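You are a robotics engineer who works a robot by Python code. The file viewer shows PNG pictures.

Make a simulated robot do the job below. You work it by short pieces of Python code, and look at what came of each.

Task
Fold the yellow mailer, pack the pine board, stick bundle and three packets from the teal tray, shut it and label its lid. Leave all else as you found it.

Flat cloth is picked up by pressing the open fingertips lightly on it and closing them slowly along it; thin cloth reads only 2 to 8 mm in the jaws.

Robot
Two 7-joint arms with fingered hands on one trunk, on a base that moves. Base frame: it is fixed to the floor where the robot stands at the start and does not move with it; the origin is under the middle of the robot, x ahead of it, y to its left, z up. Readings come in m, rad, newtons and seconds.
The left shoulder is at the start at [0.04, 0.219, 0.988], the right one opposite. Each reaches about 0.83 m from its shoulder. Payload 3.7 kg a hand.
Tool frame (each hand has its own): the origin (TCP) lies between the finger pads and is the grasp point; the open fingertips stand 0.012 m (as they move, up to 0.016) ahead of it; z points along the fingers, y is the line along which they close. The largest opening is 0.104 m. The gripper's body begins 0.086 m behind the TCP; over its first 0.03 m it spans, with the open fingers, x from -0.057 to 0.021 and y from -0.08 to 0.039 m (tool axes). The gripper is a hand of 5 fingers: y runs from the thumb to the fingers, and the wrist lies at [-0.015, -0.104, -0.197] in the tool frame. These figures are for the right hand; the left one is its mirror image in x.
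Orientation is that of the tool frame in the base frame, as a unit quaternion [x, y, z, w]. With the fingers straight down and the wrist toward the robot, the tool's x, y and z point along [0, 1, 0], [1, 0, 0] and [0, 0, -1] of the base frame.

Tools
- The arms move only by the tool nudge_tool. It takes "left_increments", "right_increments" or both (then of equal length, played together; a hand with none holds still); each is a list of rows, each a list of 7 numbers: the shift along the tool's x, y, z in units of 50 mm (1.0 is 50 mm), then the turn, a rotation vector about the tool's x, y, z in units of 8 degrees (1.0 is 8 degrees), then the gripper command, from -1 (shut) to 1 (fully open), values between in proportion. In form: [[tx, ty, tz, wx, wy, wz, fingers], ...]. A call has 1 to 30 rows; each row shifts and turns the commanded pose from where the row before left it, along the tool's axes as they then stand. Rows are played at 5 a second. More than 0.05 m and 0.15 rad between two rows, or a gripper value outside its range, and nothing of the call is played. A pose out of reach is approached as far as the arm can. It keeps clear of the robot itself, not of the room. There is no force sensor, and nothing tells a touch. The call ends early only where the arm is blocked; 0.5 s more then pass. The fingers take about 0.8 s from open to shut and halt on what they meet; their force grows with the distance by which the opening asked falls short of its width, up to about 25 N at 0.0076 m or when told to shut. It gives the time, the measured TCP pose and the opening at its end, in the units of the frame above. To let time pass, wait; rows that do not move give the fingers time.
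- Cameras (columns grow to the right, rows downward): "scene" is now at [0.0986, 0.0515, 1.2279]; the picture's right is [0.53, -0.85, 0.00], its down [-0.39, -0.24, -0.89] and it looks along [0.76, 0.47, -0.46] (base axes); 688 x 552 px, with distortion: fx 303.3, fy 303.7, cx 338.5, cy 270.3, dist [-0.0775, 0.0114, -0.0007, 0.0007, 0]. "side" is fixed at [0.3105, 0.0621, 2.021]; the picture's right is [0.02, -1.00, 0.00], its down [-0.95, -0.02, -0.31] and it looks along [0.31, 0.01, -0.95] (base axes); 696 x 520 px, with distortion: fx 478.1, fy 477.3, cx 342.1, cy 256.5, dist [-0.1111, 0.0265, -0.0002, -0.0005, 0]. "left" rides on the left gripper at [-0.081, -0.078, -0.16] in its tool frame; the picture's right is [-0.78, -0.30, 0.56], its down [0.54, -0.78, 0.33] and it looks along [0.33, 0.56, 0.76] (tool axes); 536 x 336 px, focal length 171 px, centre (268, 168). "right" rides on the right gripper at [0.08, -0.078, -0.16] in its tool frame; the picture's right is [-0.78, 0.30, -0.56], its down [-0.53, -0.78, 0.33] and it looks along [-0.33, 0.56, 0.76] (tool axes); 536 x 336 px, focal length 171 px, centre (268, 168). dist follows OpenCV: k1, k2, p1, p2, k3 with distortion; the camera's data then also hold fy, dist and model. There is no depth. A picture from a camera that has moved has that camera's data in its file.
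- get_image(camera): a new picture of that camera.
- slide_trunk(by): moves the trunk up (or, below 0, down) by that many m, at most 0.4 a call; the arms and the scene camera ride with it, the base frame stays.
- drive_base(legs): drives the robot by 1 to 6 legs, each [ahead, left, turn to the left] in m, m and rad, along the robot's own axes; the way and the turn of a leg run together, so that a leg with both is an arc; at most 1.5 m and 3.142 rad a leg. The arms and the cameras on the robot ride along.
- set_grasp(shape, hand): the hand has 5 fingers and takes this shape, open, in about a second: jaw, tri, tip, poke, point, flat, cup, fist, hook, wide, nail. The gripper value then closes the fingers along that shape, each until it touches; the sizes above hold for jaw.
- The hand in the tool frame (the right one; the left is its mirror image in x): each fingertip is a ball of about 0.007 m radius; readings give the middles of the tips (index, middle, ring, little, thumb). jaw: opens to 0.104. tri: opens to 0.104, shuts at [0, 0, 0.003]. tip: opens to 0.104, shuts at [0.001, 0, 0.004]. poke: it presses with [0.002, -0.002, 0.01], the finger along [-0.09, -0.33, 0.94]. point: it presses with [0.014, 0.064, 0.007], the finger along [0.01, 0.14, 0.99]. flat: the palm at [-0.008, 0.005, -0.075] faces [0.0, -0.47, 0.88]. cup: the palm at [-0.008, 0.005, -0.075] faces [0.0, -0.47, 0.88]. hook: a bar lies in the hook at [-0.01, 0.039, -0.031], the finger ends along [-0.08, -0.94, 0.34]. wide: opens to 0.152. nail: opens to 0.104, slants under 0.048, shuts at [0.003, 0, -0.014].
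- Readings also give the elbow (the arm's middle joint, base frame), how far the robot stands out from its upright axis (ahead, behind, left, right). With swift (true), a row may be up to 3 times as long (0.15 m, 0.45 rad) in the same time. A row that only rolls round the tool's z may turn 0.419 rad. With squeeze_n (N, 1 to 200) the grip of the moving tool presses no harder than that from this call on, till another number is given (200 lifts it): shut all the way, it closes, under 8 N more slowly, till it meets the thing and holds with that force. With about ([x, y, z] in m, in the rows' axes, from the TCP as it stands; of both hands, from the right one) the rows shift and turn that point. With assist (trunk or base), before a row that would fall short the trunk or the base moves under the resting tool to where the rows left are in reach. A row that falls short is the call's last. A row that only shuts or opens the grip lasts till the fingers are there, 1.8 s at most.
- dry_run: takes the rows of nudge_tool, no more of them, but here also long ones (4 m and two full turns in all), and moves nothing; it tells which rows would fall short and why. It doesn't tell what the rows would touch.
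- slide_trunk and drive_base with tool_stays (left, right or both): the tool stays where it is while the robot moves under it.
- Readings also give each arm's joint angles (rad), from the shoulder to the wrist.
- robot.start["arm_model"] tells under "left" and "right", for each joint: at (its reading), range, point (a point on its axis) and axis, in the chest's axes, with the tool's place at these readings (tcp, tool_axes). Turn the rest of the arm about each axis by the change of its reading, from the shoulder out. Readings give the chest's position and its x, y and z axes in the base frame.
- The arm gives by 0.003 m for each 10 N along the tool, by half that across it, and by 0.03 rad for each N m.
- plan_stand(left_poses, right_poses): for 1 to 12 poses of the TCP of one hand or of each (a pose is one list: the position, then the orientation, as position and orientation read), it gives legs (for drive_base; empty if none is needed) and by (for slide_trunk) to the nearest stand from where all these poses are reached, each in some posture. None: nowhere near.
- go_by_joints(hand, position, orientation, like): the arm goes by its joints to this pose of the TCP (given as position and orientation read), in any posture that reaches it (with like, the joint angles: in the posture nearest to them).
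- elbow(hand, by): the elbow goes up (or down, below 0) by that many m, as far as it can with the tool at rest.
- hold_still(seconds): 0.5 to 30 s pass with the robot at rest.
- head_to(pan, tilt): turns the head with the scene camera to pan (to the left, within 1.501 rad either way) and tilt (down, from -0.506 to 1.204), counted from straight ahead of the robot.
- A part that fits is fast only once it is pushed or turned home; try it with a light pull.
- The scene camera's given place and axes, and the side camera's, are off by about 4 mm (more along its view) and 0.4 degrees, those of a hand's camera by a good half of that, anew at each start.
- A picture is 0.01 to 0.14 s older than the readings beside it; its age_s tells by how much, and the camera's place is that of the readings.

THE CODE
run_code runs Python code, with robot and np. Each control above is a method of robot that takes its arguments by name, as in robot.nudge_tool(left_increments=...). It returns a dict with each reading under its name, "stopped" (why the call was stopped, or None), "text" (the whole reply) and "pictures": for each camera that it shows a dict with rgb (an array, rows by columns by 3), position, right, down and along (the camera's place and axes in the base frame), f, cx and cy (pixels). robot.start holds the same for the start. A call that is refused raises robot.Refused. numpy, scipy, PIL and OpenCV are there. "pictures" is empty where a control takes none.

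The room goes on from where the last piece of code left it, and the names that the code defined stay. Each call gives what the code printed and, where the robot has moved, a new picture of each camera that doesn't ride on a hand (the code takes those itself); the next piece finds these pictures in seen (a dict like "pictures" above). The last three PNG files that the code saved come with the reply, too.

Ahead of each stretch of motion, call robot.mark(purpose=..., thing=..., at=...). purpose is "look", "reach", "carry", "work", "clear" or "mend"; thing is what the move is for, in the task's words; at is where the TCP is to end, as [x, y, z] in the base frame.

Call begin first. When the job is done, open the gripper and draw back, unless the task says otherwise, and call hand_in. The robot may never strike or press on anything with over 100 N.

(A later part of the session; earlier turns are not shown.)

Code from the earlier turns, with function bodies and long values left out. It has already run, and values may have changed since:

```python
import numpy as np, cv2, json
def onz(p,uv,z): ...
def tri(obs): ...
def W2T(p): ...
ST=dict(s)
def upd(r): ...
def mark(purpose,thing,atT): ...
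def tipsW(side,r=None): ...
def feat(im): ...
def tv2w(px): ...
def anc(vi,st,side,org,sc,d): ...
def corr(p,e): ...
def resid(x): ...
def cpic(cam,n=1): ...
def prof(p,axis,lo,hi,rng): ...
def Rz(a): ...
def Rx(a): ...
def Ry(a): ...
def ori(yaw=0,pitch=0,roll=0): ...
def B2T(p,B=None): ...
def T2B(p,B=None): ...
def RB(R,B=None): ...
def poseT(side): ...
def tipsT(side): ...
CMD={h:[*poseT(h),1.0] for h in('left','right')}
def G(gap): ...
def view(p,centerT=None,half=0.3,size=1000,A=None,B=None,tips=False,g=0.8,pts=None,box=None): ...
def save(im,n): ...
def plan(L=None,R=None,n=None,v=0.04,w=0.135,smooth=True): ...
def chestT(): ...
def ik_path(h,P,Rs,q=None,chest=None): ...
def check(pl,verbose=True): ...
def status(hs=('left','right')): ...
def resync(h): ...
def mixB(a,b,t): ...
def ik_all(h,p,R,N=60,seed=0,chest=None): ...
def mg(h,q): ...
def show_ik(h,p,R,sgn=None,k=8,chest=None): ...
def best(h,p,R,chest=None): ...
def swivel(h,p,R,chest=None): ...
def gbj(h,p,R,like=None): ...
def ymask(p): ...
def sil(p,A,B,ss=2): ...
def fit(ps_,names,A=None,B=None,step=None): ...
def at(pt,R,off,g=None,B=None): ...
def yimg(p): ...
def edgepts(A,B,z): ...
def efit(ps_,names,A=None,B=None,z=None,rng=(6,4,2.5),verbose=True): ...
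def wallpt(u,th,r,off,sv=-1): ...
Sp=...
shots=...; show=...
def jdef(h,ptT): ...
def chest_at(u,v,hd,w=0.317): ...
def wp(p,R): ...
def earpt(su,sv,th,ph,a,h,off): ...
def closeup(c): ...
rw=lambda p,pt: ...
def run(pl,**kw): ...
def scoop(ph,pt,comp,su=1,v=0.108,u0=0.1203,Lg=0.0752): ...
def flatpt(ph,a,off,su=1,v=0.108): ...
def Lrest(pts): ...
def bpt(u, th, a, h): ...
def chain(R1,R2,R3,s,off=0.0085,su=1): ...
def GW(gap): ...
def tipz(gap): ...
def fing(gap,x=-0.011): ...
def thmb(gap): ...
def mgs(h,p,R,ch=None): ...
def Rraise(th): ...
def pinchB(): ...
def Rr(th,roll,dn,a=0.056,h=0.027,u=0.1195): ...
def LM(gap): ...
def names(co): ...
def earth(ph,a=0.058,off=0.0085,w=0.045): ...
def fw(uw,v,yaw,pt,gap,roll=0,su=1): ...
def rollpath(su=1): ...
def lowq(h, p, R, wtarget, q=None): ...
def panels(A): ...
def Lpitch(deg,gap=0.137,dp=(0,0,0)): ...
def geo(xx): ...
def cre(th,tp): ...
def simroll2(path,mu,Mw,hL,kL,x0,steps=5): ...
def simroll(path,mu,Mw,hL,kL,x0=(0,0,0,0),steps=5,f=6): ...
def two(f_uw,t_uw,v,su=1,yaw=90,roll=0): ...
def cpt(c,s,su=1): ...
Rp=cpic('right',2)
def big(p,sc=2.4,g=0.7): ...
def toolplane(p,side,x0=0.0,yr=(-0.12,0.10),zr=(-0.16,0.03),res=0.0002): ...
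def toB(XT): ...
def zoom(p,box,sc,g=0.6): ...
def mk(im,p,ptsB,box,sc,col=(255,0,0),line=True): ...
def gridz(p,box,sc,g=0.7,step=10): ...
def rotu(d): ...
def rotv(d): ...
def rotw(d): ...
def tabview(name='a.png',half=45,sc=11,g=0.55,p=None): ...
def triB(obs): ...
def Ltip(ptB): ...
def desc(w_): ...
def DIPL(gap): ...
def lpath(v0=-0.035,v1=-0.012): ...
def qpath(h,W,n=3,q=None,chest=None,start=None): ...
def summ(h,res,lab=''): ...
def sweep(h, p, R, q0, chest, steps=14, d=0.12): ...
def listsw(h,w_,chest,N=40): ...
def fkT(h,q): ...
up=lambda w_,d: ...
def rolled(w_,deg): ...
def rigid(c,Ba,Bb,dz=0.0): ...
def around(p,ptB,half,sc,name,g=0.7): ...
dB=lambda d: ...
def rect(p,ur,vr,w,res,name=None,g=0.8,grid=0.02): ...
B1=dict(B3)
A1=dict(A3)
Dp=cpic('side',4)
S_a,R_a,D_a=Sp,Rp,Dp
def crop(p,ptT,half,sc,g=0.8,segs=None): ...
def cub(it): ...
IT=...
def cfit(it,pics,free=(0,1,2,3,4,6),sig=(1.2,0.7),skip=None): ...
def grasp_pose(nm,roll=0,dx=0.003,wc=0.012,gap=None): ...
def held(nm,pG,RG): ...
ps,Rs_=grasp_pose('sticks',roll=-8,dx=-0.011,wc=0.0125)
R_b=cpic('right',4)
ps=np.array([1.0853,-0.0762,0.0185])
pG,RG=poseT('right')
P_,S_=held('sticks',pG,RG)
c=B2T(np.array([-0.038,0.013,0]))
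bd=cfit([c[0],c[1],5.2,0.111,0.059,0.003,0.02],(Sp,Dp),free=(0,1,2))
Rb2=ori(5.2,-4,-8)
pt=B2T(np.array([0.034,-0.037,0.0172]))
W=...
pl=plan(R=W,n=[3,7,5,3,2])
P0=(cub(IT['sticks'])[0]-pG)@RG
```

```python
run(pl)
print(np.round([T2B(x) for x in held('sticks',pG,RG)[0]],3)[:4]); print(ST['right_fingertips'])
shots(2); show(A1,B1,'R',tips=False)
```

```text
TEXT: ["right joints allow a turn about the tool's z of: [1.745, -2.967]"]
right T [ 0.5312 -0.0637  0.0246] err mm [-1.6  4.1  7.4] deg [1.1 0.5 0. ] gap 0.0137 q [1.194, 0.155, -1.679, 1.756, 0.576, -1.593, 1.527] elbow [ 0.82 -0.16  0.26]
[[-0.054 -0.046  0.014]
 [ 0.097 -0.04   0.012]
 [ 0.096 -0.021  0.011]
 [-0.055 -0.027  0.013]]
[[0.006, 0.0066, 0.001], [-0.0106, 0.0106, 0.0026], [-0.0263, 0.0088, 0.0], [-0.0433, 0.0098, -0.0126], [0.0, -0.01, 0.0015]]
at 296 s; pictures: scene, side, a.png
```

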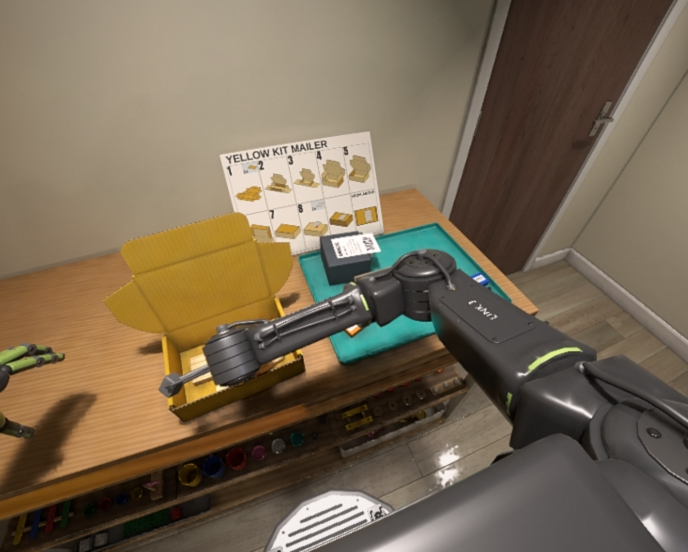

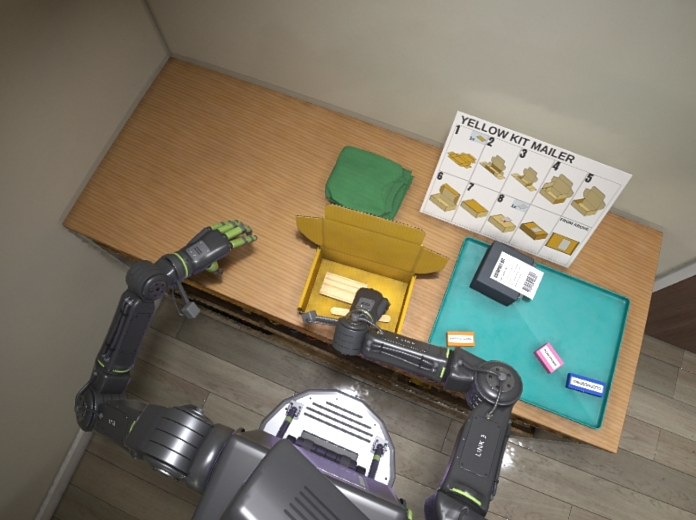

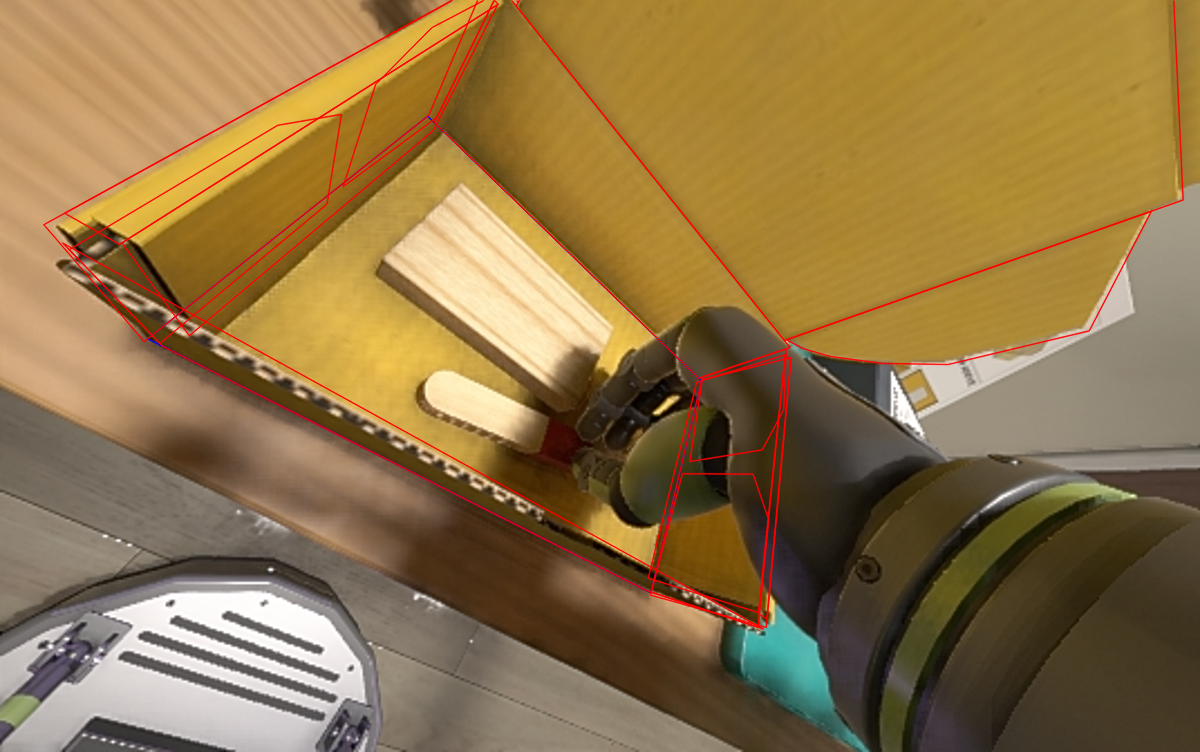

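```python
pp,Rp_=grasp_pose('pink',roll=-4,dx=0.003,wc=0.0115); print(pp)
mark('reach','pink packet',pp)
W=[(pt+[0,0.004,0.035],Rb2,G(0.012)),(pt+[0.012,0.006,0.10],Rb2,G(0.03)),(np.array([0.72,-0.055,0.125]),ori(-8,0,-6),G(0.05)),(np.array([0.95,-0.01,0.10]),ori(-32,0,-4),G(0.06)),(pp+[0,0,0.04],Rp_,G(0.06))]
pl=plan(R=W,n=[2,2,5,6,3]); ok=check(pl)
if ok: run(pl)
shots(3)
save(np.hstack([crop(p,[0.994,0.006,0.01],50,6,segs=cub(IT['pink'])[1]+cub(IT['blue'])[1]) for p in (Rp,Sp)]),'a.png')
print(np.round(cfit(IT['pink'],(Rp,R_a,R_b),free=(0,1,2,3,4,5,6)),4))
save(view(Sp,half=0.2,A=A1,B=B1),'b.png')
rect(Dp,(0.34,0.66),(-0.15,0.10),0.015,0.0003,'c.png')
```

```text
[0.99119098 0.00785589 0.01827368]
right 18 rows; ik err 0.0002 q end [ 1.19  1.18 -1.49  1.78  0.7  -1.24  1.42] elbow min u,w 0.819 0.258 max v -0.142 wrist min u,w 0.528 0.221
dry: every row is in reach
TEXT: ["right joints allow a turn about the tool's z of: [2.443, -2.618]"]
right T [0.9935 0.0086 0.0568] err mm [ 2.3  0.7 -1.5] deg [0.2 0.1 0.2] gap 0.0606 q [1.169, 1.182, -1.475, 1.768, 0.695, -1.23, 1.408] elbow [ 1.08 -0.32  0.33]
[ 9.9280e-01  6.0000e-03 -3.5163e+01  6.1300e-02  4.2100e-02  3.6000e-03
  2.4300e-02]
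at 300 s; pictures: scene, side, a.png, b.png, c.png
```

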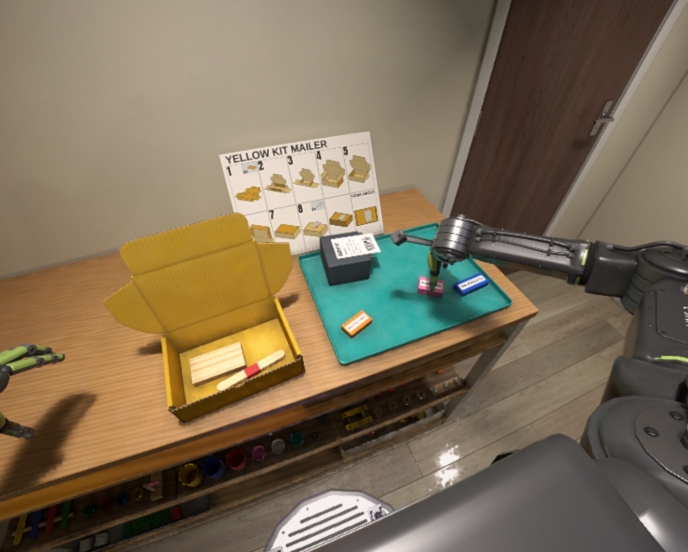

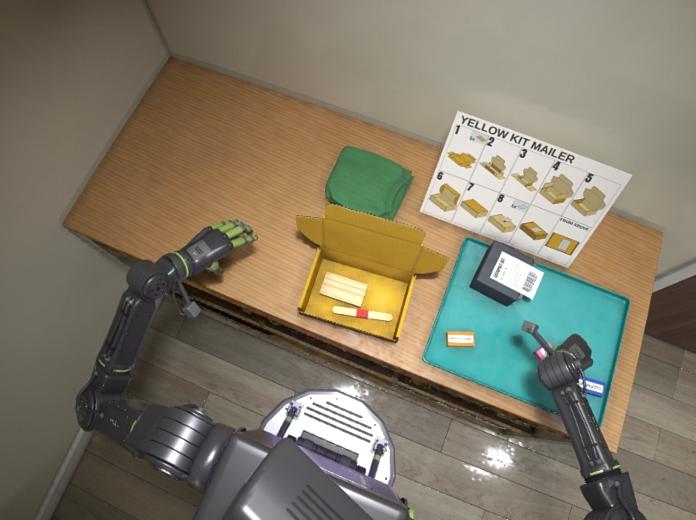

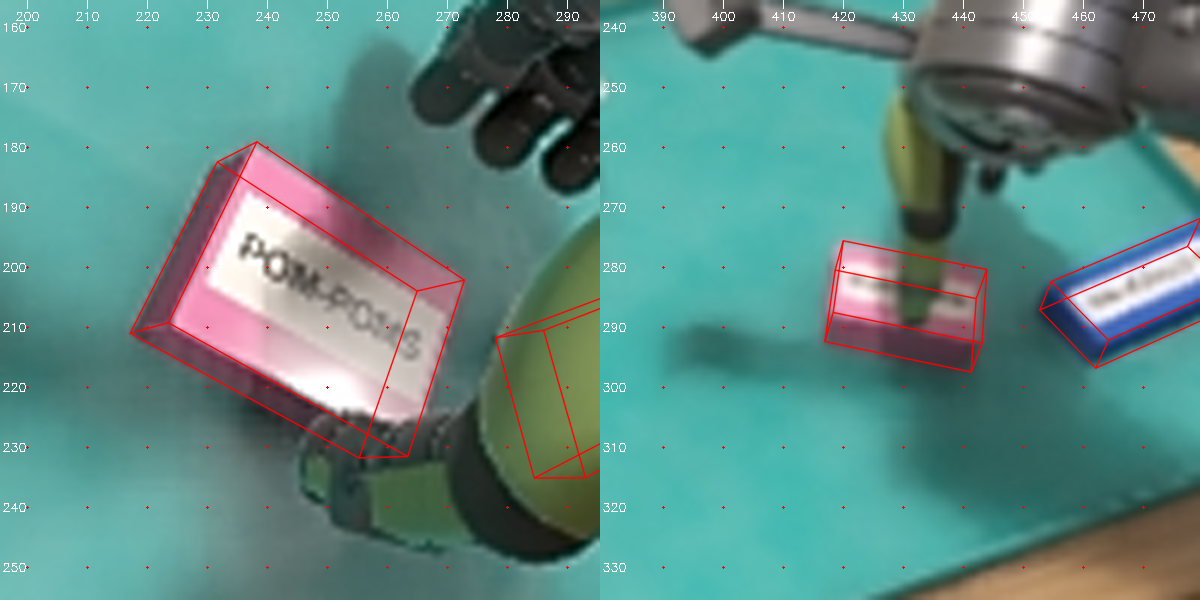

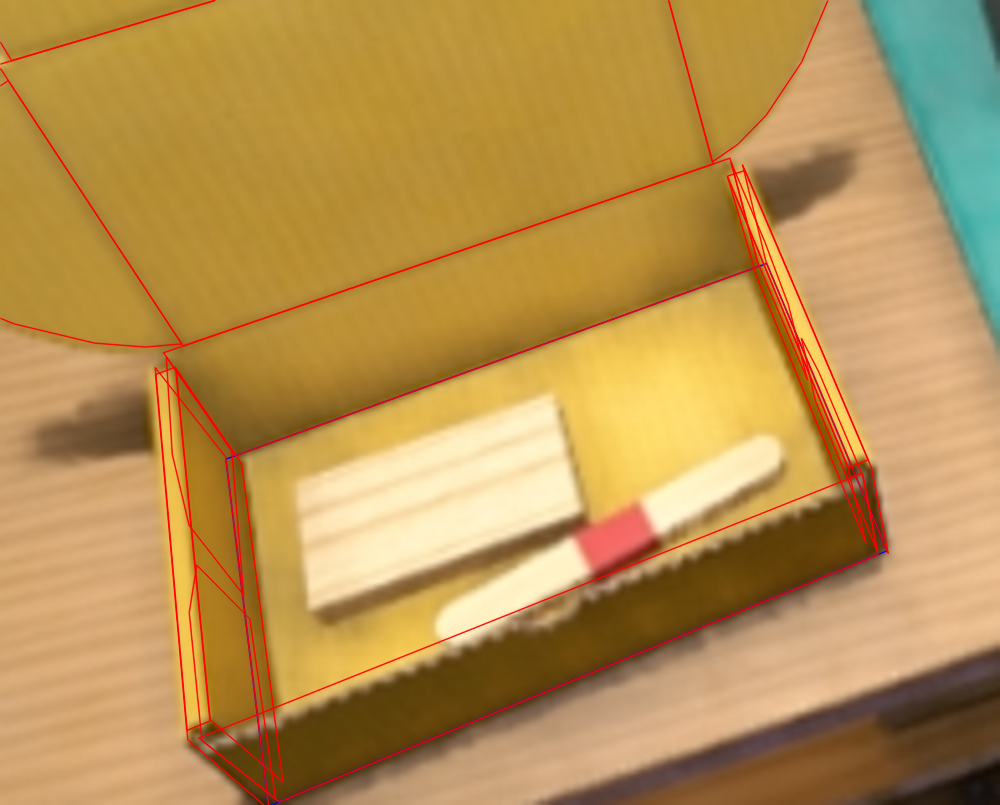

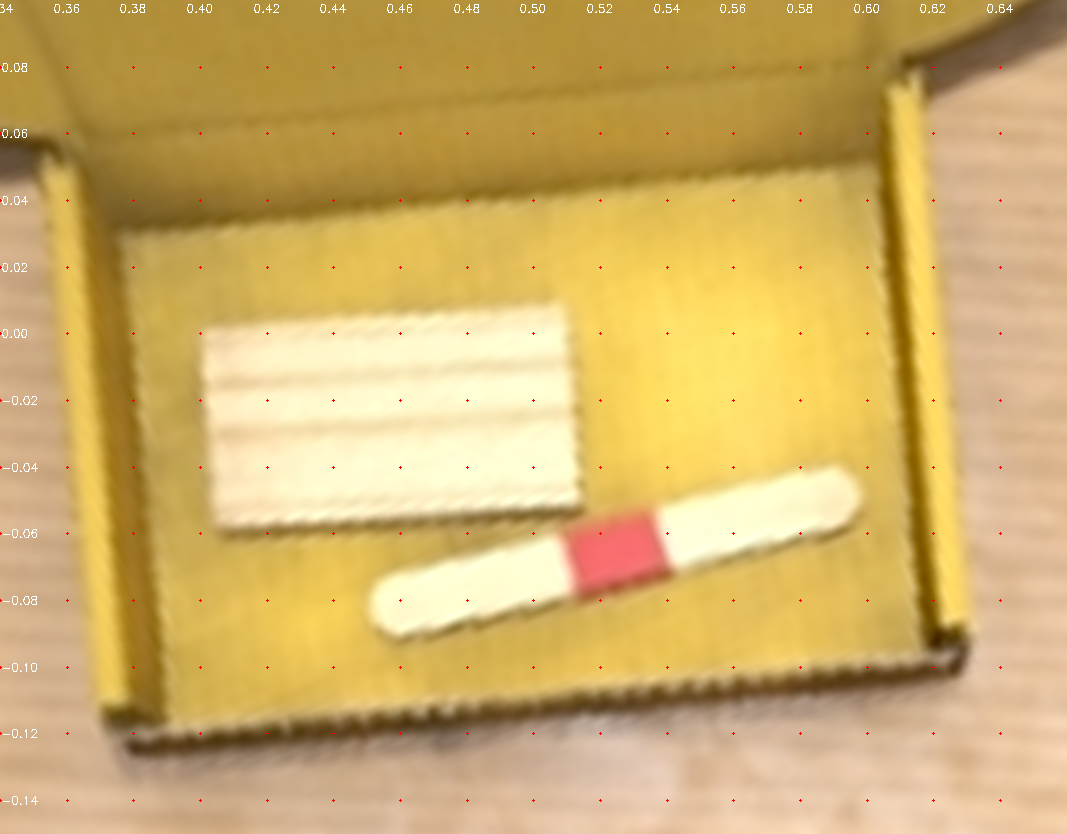

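```python
IT['pink']=[0.9932,0.006,-35.7,0.062,0.0425,0.004,0.0235]
pp,Rp_=grasp_pose('pink',roll=-8,dx=0.005,wc=0.0115); pp=pp+[-0.001,0,0]; print(pp)
pl=plan(R=[(pp+[0,0,0.012],Rp_,G(0.06)),(pp,Rp_,G(0.058))],n=[2,2]); run(pl)
tp=tipsT('right'); print(np.round(tp,4))
e=poseT('right')[0]-CMD['right'][0]
if abs(e[2])<0.003:
    mark('carry','pink packet',B2T(np.array([0.048,0.022,0.018])))
    pl=plan(R=[(pp,Rp_,G(0.03))],n=[1]); run(pl,squeeze_n=10)
    print(np.round(tipsT('right'),4)); pG,RG=poseT('right')
shots(2)
save(np.hstack([crop(p,[0.994,0.006,0.01],50,6,segs=cub(IT['pink'])[1]) for p in (Rp,Sp)]),'a.png')
```

```text
[0.98738796 0.0094578  0.01773601]
TEXT: ["right joints allow a turn about the tool's z of: [2.094, -2.443]"]
right T [0.9897 0.011  0.0174] err mm [ 2.3  1.6 -0.3] deg [0.2 0.1 0. ] gap 0.0578 q [1.127, 1.094, -1.532, 1.682, 0.623, -1.227, 1.442] elbow [ 1.06 -0.3   0.32]
[[ 1.0069  0.0431  0.013 ]
 [ 1.0194  0.0334  0.0146]
 [ 1.0328  0.0259  0.0216]
 [ 1.0447  0.02    0.0346]
 [ 0.9692 -0.018   0.0137]]
TEXT: ["right joints allow a turn about the tool's z of: [2.094, -2.443]"]
right T [0.9893 0.0113 0.0174] err mm [ 2.   1.9 -0.3] deg [0.2 0.1 0. ] gap 0.0376 q [1.129, 1.094, -1.532, 1.682, 0.623, -1.227, 1.442] elbow [ 1.06 -0.3   0.32]
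[[ 1.0006  0.0353  0.0127]
 [ 1.0139  0.0256  0.015 ]
 [ 1.0268  0.0152  0.0201]
 [ 1.0352  0.0067  0.035 ]
 [ 0.974  -0.0092  0.0141]]
at 303 s; pictures: scene, side, a.png
```

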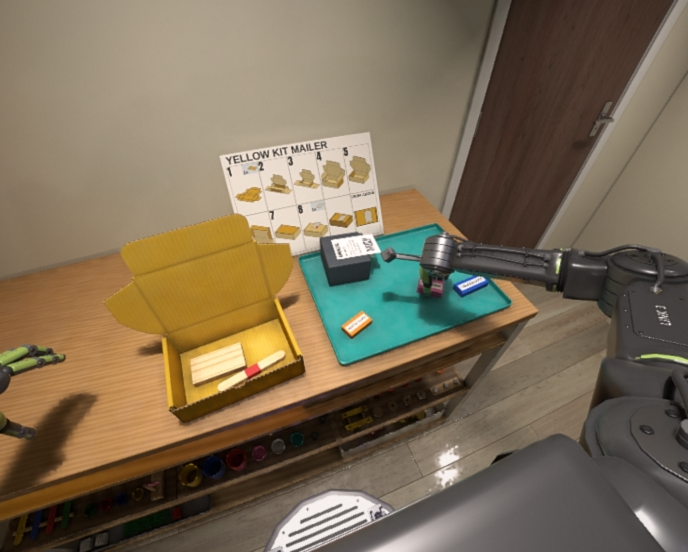

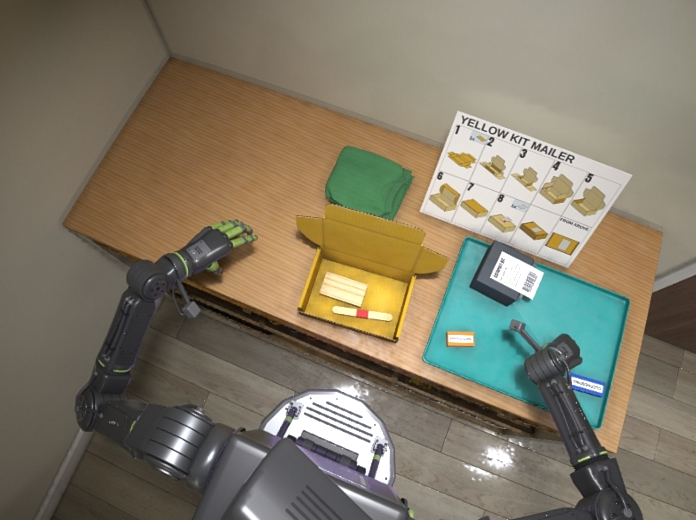

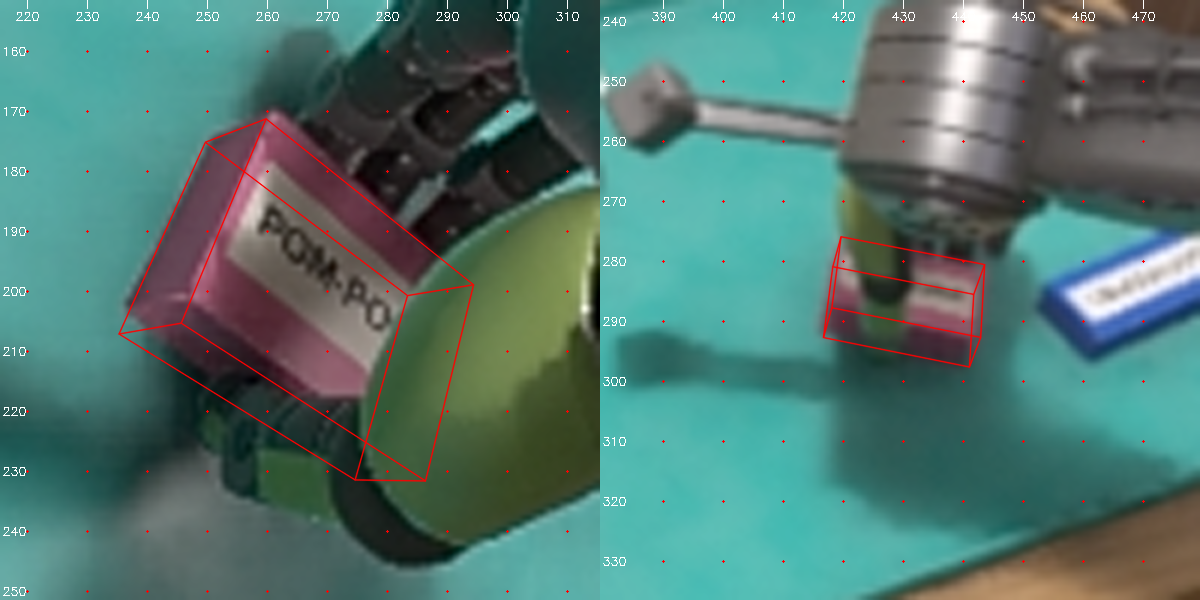

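```python
IT['pink'][0]+=0.0015; IT['pink'][1]+=0.002
Rb3=ori(8,0,-8)
pt=B2T(np.array([0.048,0.0205,0.0178]))
W=[(pp+[-0.004,-0.004,0.045],Rp_,None),(np.array([0.90,-0.025,0.115]),ori(-20,0,-8),None),(np.array([0.68,-0.035,0.125]),ori(3,0,-8),None),(pt+[0.003,-0.01,0.095],Rb3,None),(pt+[0,-0.001,0.022],Rb3,None),(pt,Rb3,None)]
pl=plan(R=W,n=[2,3,5,4,3,2]); ok=check(pl)
if ok: run(pl)
print(np.round([T2B(x) for x in held('pink',pG,RG)[0]],3)[:4]); print(ST['right_fingertips'])
shots(2); save(crop(Rp,pt,70,7,segs=held('pink',pG,RG)[1]),'a.png')
```

```text
right 19 rows; ik err 0.0002 q end [ 1.18  0.18 -1.66  1.62  0.51 -1.44  1.38] elbow min u,w 0.83 0.261 max v -0.146 wrist min u,w 0.544 0.215
dry: every row is in reach
TEXT: ["right joints allow a turn about the tool's z of: [1.571, -2.443]"]
right T [ 0.5424 -0.0099  0.0162] err mm [ 0.8 -0.6 -1.6] deg [-0.   0.2  0.2] gap 0.036 q [1.187, 0.192, -1.669, 1.634, 0.513, -1.429, 1.395] elbow [ 0.83 -0.16  0.26]
[[ 0.025 -0.002  0.003]
 [ 0.087  0.001  0.003]
 [ 0.085  0.043  0.003]
 [ 0.023  0.04   0.003]]
[[0.006, 0.0251, 0.0037], [-0.0113, 0.024, 0.0041], [-0.0267, 0.025, 0.0005], [-0.042, 0.023, -0.012], [0.0001, -0.0272, 0.0026]]
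at 307 s; pictures: scene, side, a.png
```

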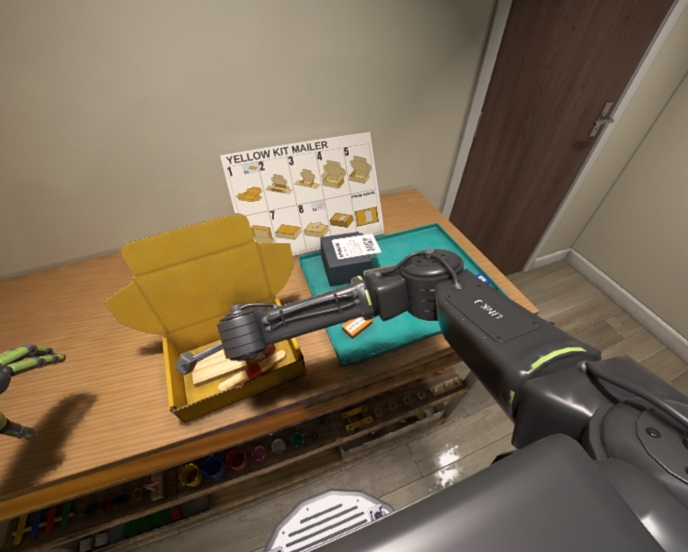

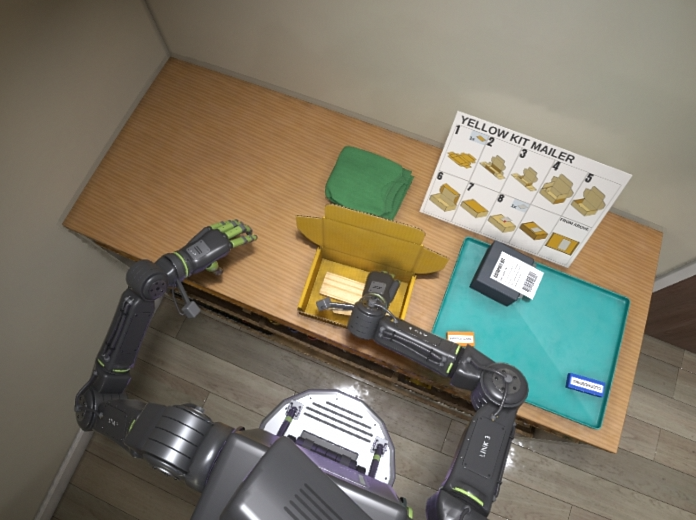

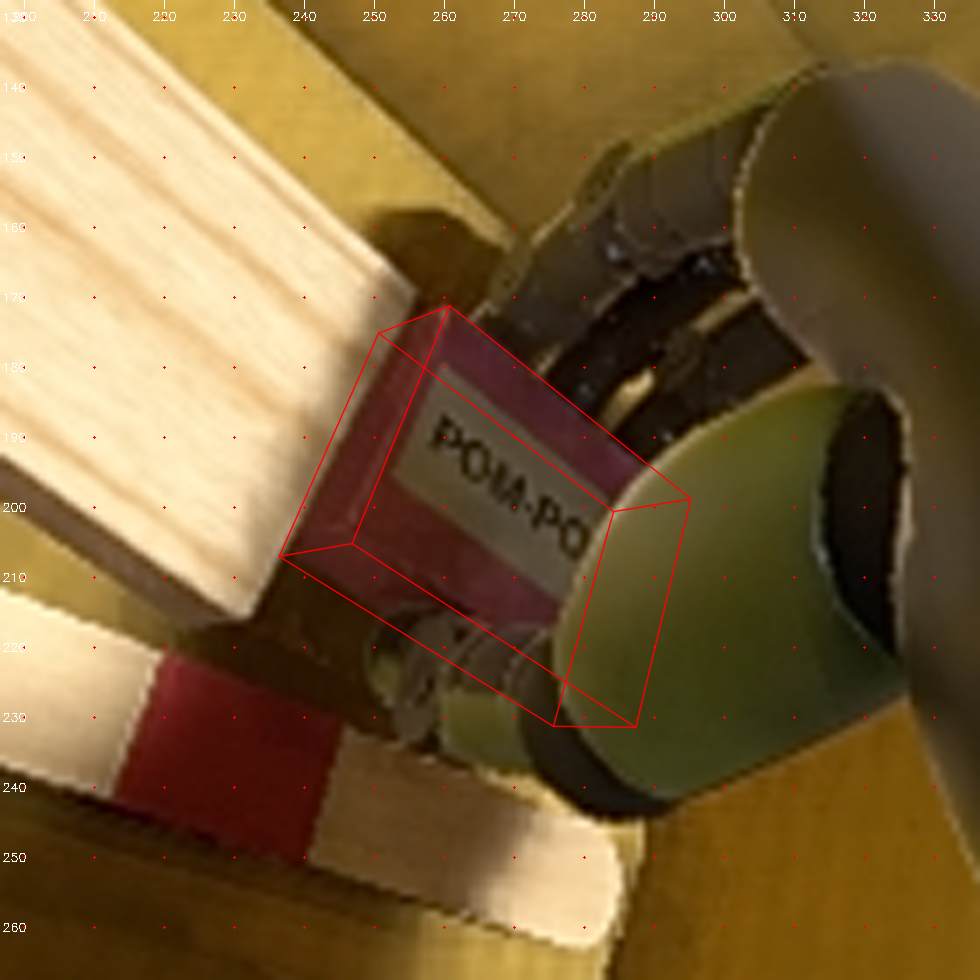

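```python
IT['blue']=[1.0975,-0.0248,5.5,0.087,0.0365,0.004,0.022]
pp,Rp_=grasp_pose('blue',roll=-8,dx=0.004,wc=0.0112); print(pp)
mark('clear','pink packet',pt+[0.012,-0.012,0.1])
pl=plan(R=[(pt+[0,0,-0.0005],Rb3,G(0.049))],n=[1]); run(pl)
assert ST['right_finger_gap']>0.045
mark('reach','blue packet',pp)
W=[(pt+[0,-0.003,0.045],Rb3,G(0.05)),(pt+[0.015,-0.015,0.10],Rb3,G(0.052)),(np.array([0.74,-0.035,0.125]),ori(7,0,-8),G(0.054)),(np.array([1.04,-0.028,0.095]),Rp_,G(0.054)),(pp+[0,0,0.03],Rp_,G(0.054)),(pp,Rp_,G(0.054))]
pl=plan(R=W,n=[2,2,5,7,3,3]); ok=check(pl)
if ok: run(pl)
tp=tipsT('right'); print(np.round(tp,4))
shots(2)
save(np.hstack([crop(p,[1.0975,-0.025,0.01],50,6,segs=cub(IT['blue'])[1]) for p in (Rp,Sp)]),'a.png')
rect(Dp,(0.34,0.66),(-0.15,0.10),0.02,0.0003,'c.png')
```

```text
[ 1.09258744 -0.02527303  0.01757518]
TEXT: ["right joints allow a turn about the tool's z of: [1.571, -2.443]"]
right T [ 0.5417 -0.009   0.0158] err mm [ 0.2  0.3 -1.5] deg [0.1 0.3 0.3] gap 0.0499 q [1.185, 0.194, -1.669, 1.634, 0.51, -1.426, 1.395] elbow [ 0.83 -0.16  0.26]
right 22 rows; ik err 0.0002 q end [ 1.15  1.42 -1.64  1.54  1.22 -0.45  0.21] elbow min u,w 0.83 0.262 max v -0.145 wrist min u,w 0.544 0.215
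dry: every row is in reach
TEXT: ["right joints allow a turn about the tool's z of: [0.0, 0.0]"]
right T [ 1.0953 -0.0253  0.0164] err mm [ 2.7 -0.1 -1.2] deg [ 0.3  0.  -0.1] gap 0.053 q [1.068, 1.415, -1.553, 1.517, 1.236, -0.449, 0.182] elbow [ 1.1  -0.39  0.35]
[[ 1.087   0.007   0.0116]
 [ 1.1035  0.0093  0.0146]
 [ 1.1187  0.0108  0.0201]
 [ 1.1325  0.0151  0.0347]
 [ 1.0994 -0.0596  0.013 ]]
at 314 s; pictures: scene, side, a.png, c.png
```

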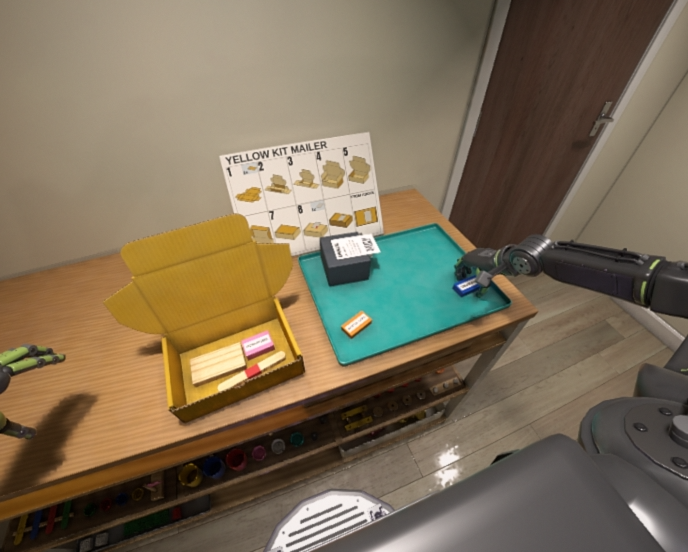

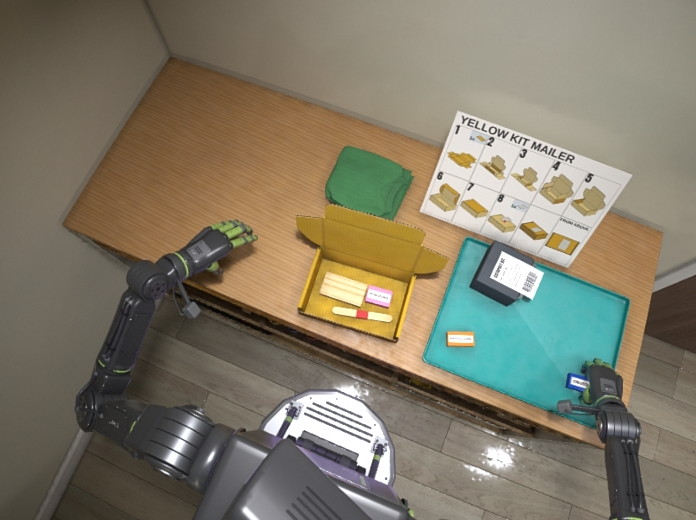

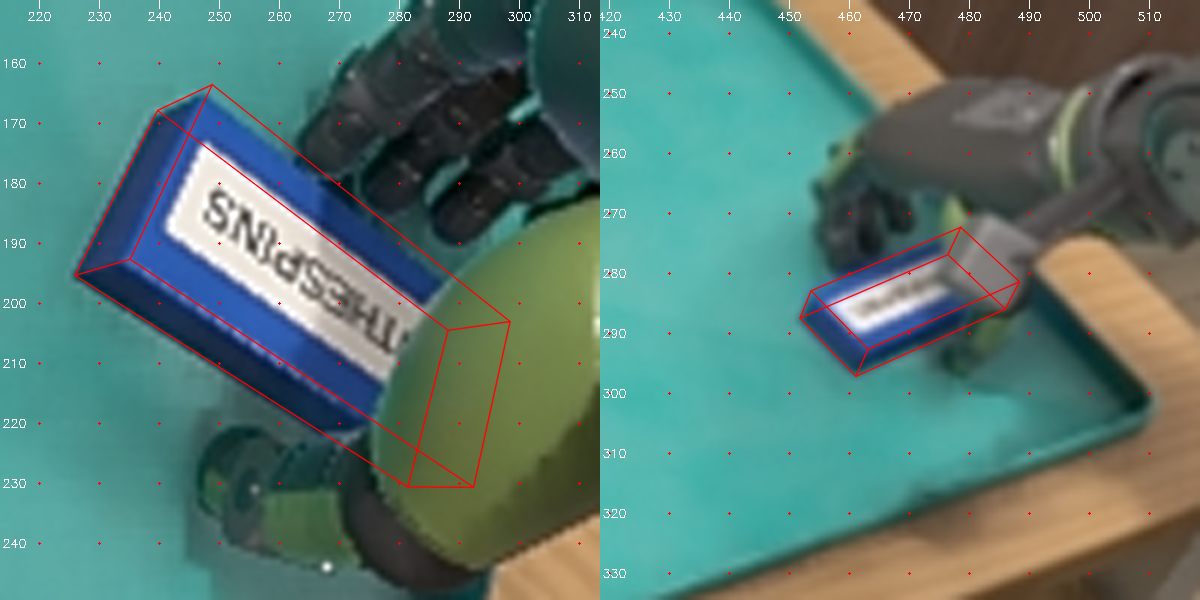

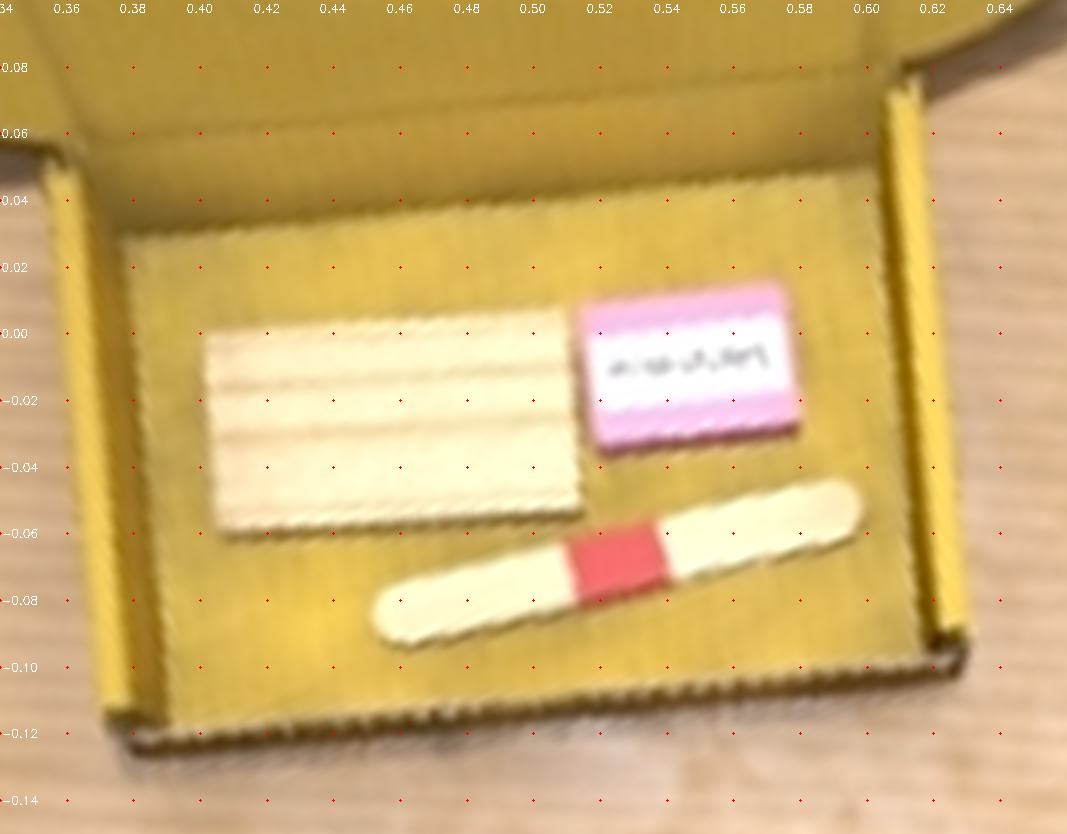

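```python
pt=np.array([0.455,-0.0275,0.0345]); Rb4=ori(4.5,0,-8)
mark('carry','blue packet',pt)
pl=plan(R=[(pp,Rp_,G(0.024))],n=[1]); run(pl,squeeze_n=10)
print(np.round(tipsT('right'),4)); pG,RG=poseT('right')
assert 0.028<ST['right_finger_gap']<0.04
W=[(pp+[-0.008,-0.002,0.045],Rp_,None),(np.array([0.98,-0.035,0.11]),Rp_,None),(np.array([0.66,-0.04,0.125]),Rb4,None),(pt+[0.008,-0.004,0.075],Rb4,None),(pt+[0,0,0.018],Rb4,None),(pt,Rb4,None)]
pl=plan(R=W,n=[2,3,7,6,2,2]); ok=check(pl)
if ok: run(pl)
print(np.round([T2B(x) for x in held('blue',pG,RG)[0]],3)[:4]); print(ST['right_fingertips'])
shots(2); save(crop(Rp,pt,70,7,segs=held('blue',pG,RG)[1]),'a.png')
```

```text
TEXT: ["right joints allow a turn about the tool's z of: [0.0, 0.0]"]
right T [ 1.0948 -0.0251  0.0166] err mm [ 2.2  0.2 -1. ] deg [0.4 0.2 0.2] gap 0.0345 q [1.068, 1.415, -1.553, 1.517, 1.234, -0.449, 0.182] elbow [ 1.1  -0.39  0.35]
[[ 1.0866e+00 -6.0000e-04  1.2000e-02]
 [ 1.1046e+00 -1.6000e-03  1.4600e-02]
 [ 1.1194e+00 -8.0000e-04  2.1000e-02]
 [ 1.1327e+00  1.1000e-03  3.4400e-02]
 [ 1.0974e+00 -4.9600e-02  1.3200e-02]]
right 22 rows; ik err 0.0002 q end [ 1.16 -0.1  -1.62  1.41  0.51 -1.56  1.43] elbow min u,w 0.741 0.258 max v -0.144 wrist min u,w 0.451 0.215
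dry: every row is in reach
TEXT: ["right joints allow a turn about the tool's z of: [0.698, -2.269]"]
right T [ 0.4574 -0.0274  0.0335] err mm [ 2.4  0.1 -1. ] deg [-0.1 -0.1  0.1] gap 0.0329 q [1.171, -0.08, -1.616, 1.438, 0.52, -1.564, 1.436] elbow [ 0.75 -0.16  0.26]
[[-0.078 -0.008  0.021]
 [ 0.009 -0.009  0.021]
 [ 0.009  0.028  0.021]
 [-0.078  0.029  0.021]]
[[0.0066, 0.0236, 0.0025], [-0.0107, 0.0215, 0.0041], [-0.0272, 0.0218, -0.0005], [-0.0424, 0.0204, -0.0123], [0.0, -0.0247, 0.0026]]
at 319 s; pictures: scene, side, a.png
```

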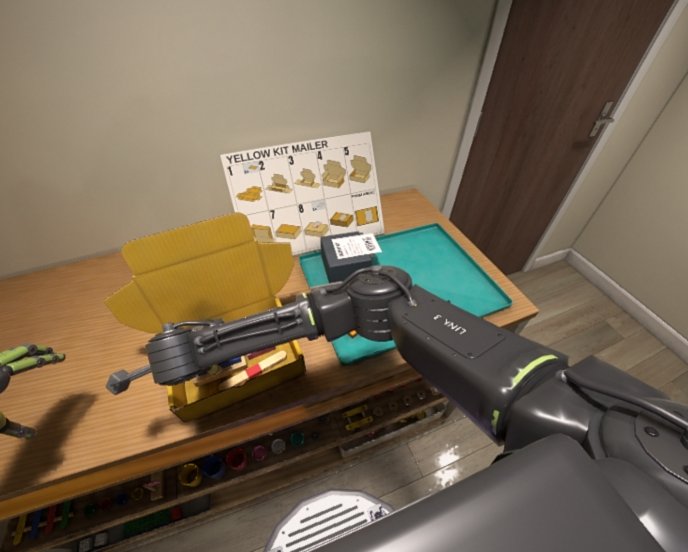

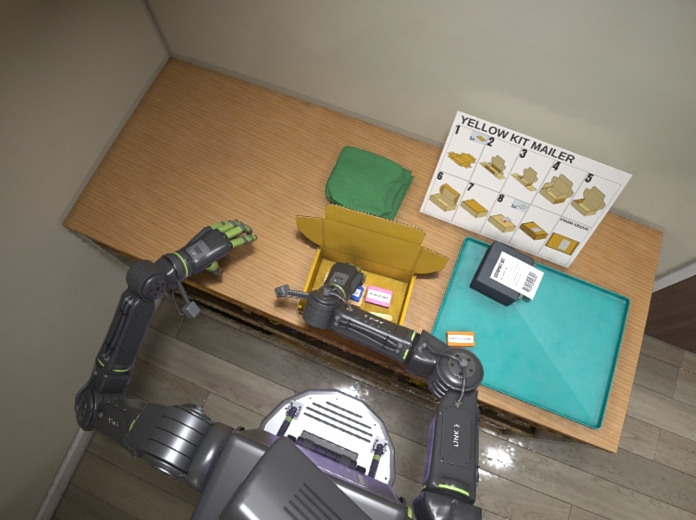

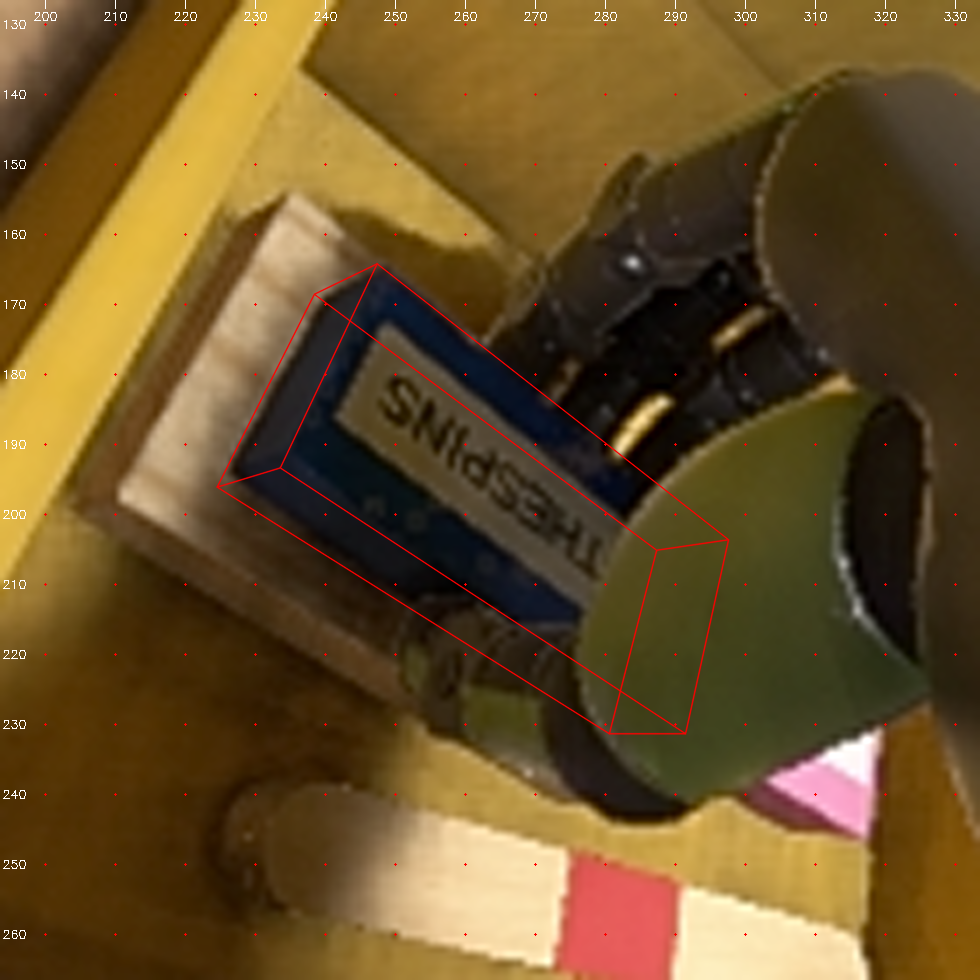

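```python
IT['orange']=[0.7727,-0.0315,21,0.066,0.0355,0.0035,0.0155]
pp,Rp_=grasp_pose('orange',roll=-3,dx=0.003,wc=0.0098); print(pp)
mark('clear','blue packet',pt+[0.02,-0.01,0.085])
pl=plan(R=[(pt+[0,0,-0.001],Rb4,G(0.047))],n=[1]); run(pl)
assert ST['right_finger_gap']>0.042
mark('reach','orange packet',pp)
W=[(pt+[0.002,-0.002,0.04],Rb4,G(0.049)),(pt+[0.04,-0.012,0.08],ori(6,0,-7),G(0.052)),(np.array([0.68,-0.04,0.118]),ori(15,0,-4),G(0.052)),(pp+[-0.008,-0.002,0.07],Rp_,G(0.052)),(pp+[0,0,0.02],Rp_,G(0.052)),(pp,Rp_,G(0.052))]
pl=plan(R=W,n=[2,2,5,3,2,2]); ok=check(pl)
if ok: run(pl)
tp=tipsT('right'); print(np.round(tp,4))
shots(2)
save(np.hstack([crop(p,[0.7727,-0.0315,0.01],50,6,segs=cub(IT['orange'])[1]) for p in (Rp,Sp)]),'a.png')
rect(Dp,(0.34,0.66),(-0.15,0.10),0.025,0.0003,'c.png')
```

```text
[ 0.76956108 -0.03270492  0.0166334 ]
TEXT: ["right joints allow a turn about the tool's z of: [0.698, -2.269]"]
right T [ 0.457  -0.0264  0.0328] err mm [ 2.   1.1 -0.7] deg [ 0.1 -0.   0.1] gap 0.0364 q [1.169, -0.082, -1.616, 1.435, 0.518, -1.56, 1.436] elbow [ 0.75 -0.16  0.26]
Traceback (most recent call last):
  File "code229", line 6, in <module>
    assert ST['right_finger_gap']>0.042
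           ^^^^^^^^^^^^^^^^^^^^^^^^^^^^
AssertionError
at 320 s; pictures: scene, side
```

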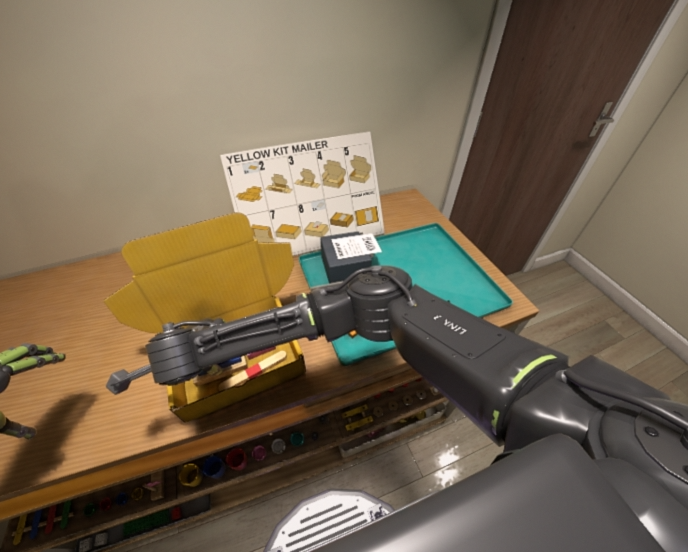

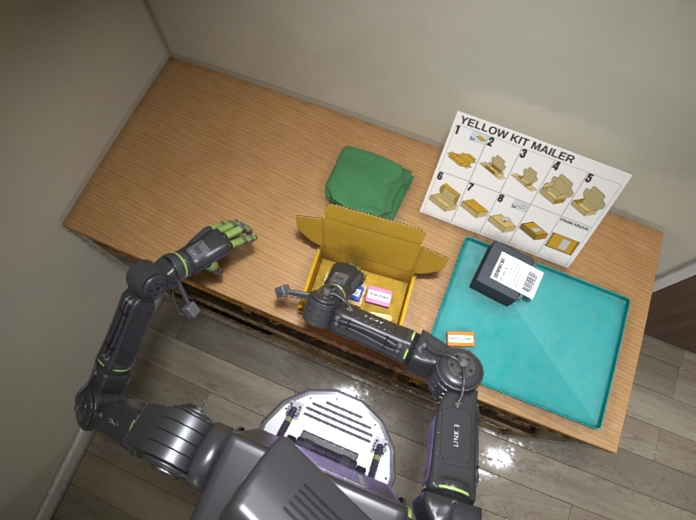

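```python
r=robot.get_image(camera='right'); print(r['text'][:900]); upd(r)
Rp=cpic('right',2); save(crop(Rp,pt,70,7),'a.png')
```

```text
taken
at 320 s; pictures: a.png
```

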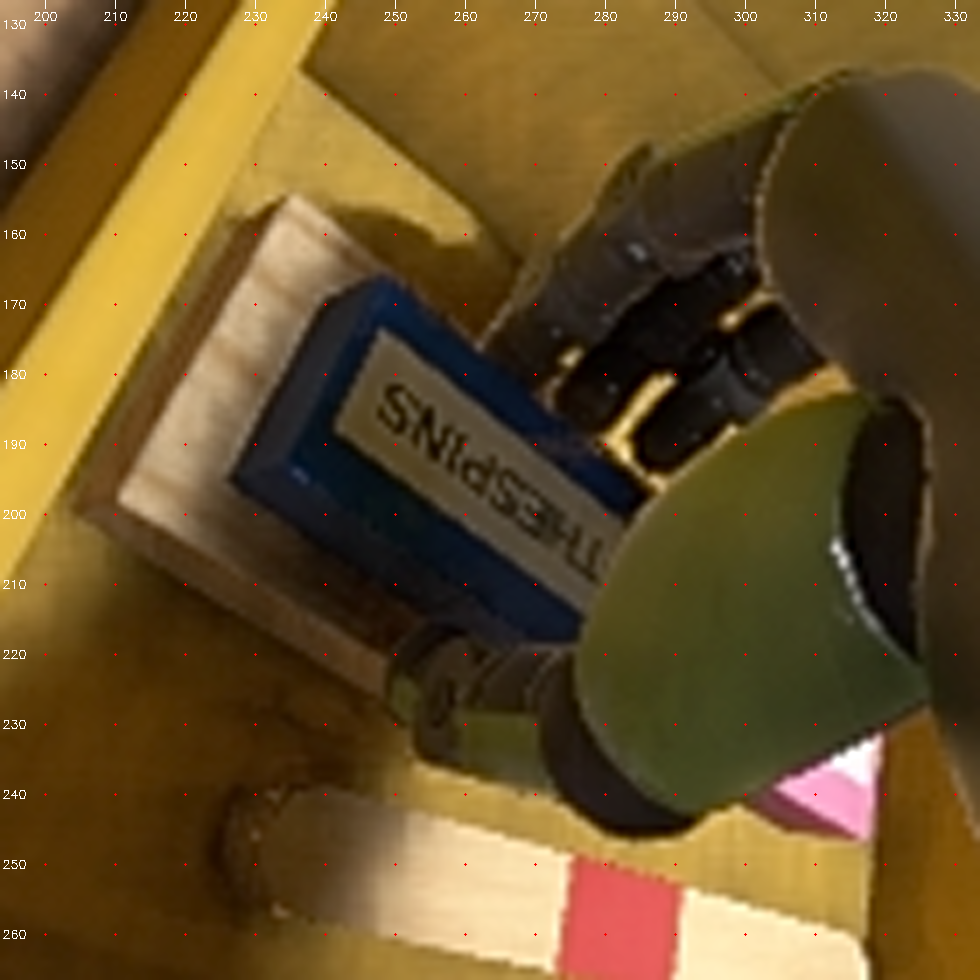

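```python
mark('reach','orange packet',pp)
W=[(pt+[0.002,-0.002,0.04],Rb4,G(0.05)),(pt+[0.04,-0.012,0.08],ori(6,0,-7),G(0.052)),(np.array([0.68,-0.04,0.118]),ori(15,0,-4),G(0.052)),(pp+[-0.008,-0.002,0.07],Rp_,G(0.052)),(pp+[0,0,0.02],Rp_,G(0.052)),(pp,Rp_,G(0.052))]
pl=plan(R=W,n=[2,2,5,3,2,2]); ok=check(pl)
if ok: run(pl)
tp=tipsT('right'); print(np.round(tp,4))
shots(2)
save(np.hstack([crop(p,[0.7727,-0.0315,0.01],50,6,segs=cub(IT['orange'])[1]) for p in (Rp,Sp)]),'a.png')
rect(Dp,(0.34,0.66),(-0.15,0.10),0.025,0.0003,'c.png')
```

```text
right 16 rows; ik err 0.0002 q end [ 1.04  1.   -1.51  2.01  0.6  -0.92  0.9 ] elbow min u,w 0.742 0.257 max v -0.144 wrist min u,w 0.451 0.214
dry: every row is in reach
TEXT: ["right joints allow a turn about the tool's z of: [2.269, -3.491]"]
right T [ 0.7717 -0.032   0.0157] err mm [ 2.2  0.7 -0.9] deg [-0.   0.1  0.3] gap 0.0514 q [1.044, 1.005, -1.51, 2.005, 0.607, -0.908, 0.894] elbow [ 1.05 -0.29  0.29]
[[ 0.7545 -0.0032  0.0118]
 [ 0.77    0.0029  0.0121]
 [ 0.7848  0.0081  0.0158]
 [ 0.7971  0.016   0.0293]
 [ 0.7836 -0.0637  0.013 ]]
at 324 s; pictures: scene, side, a.png, c.png
```

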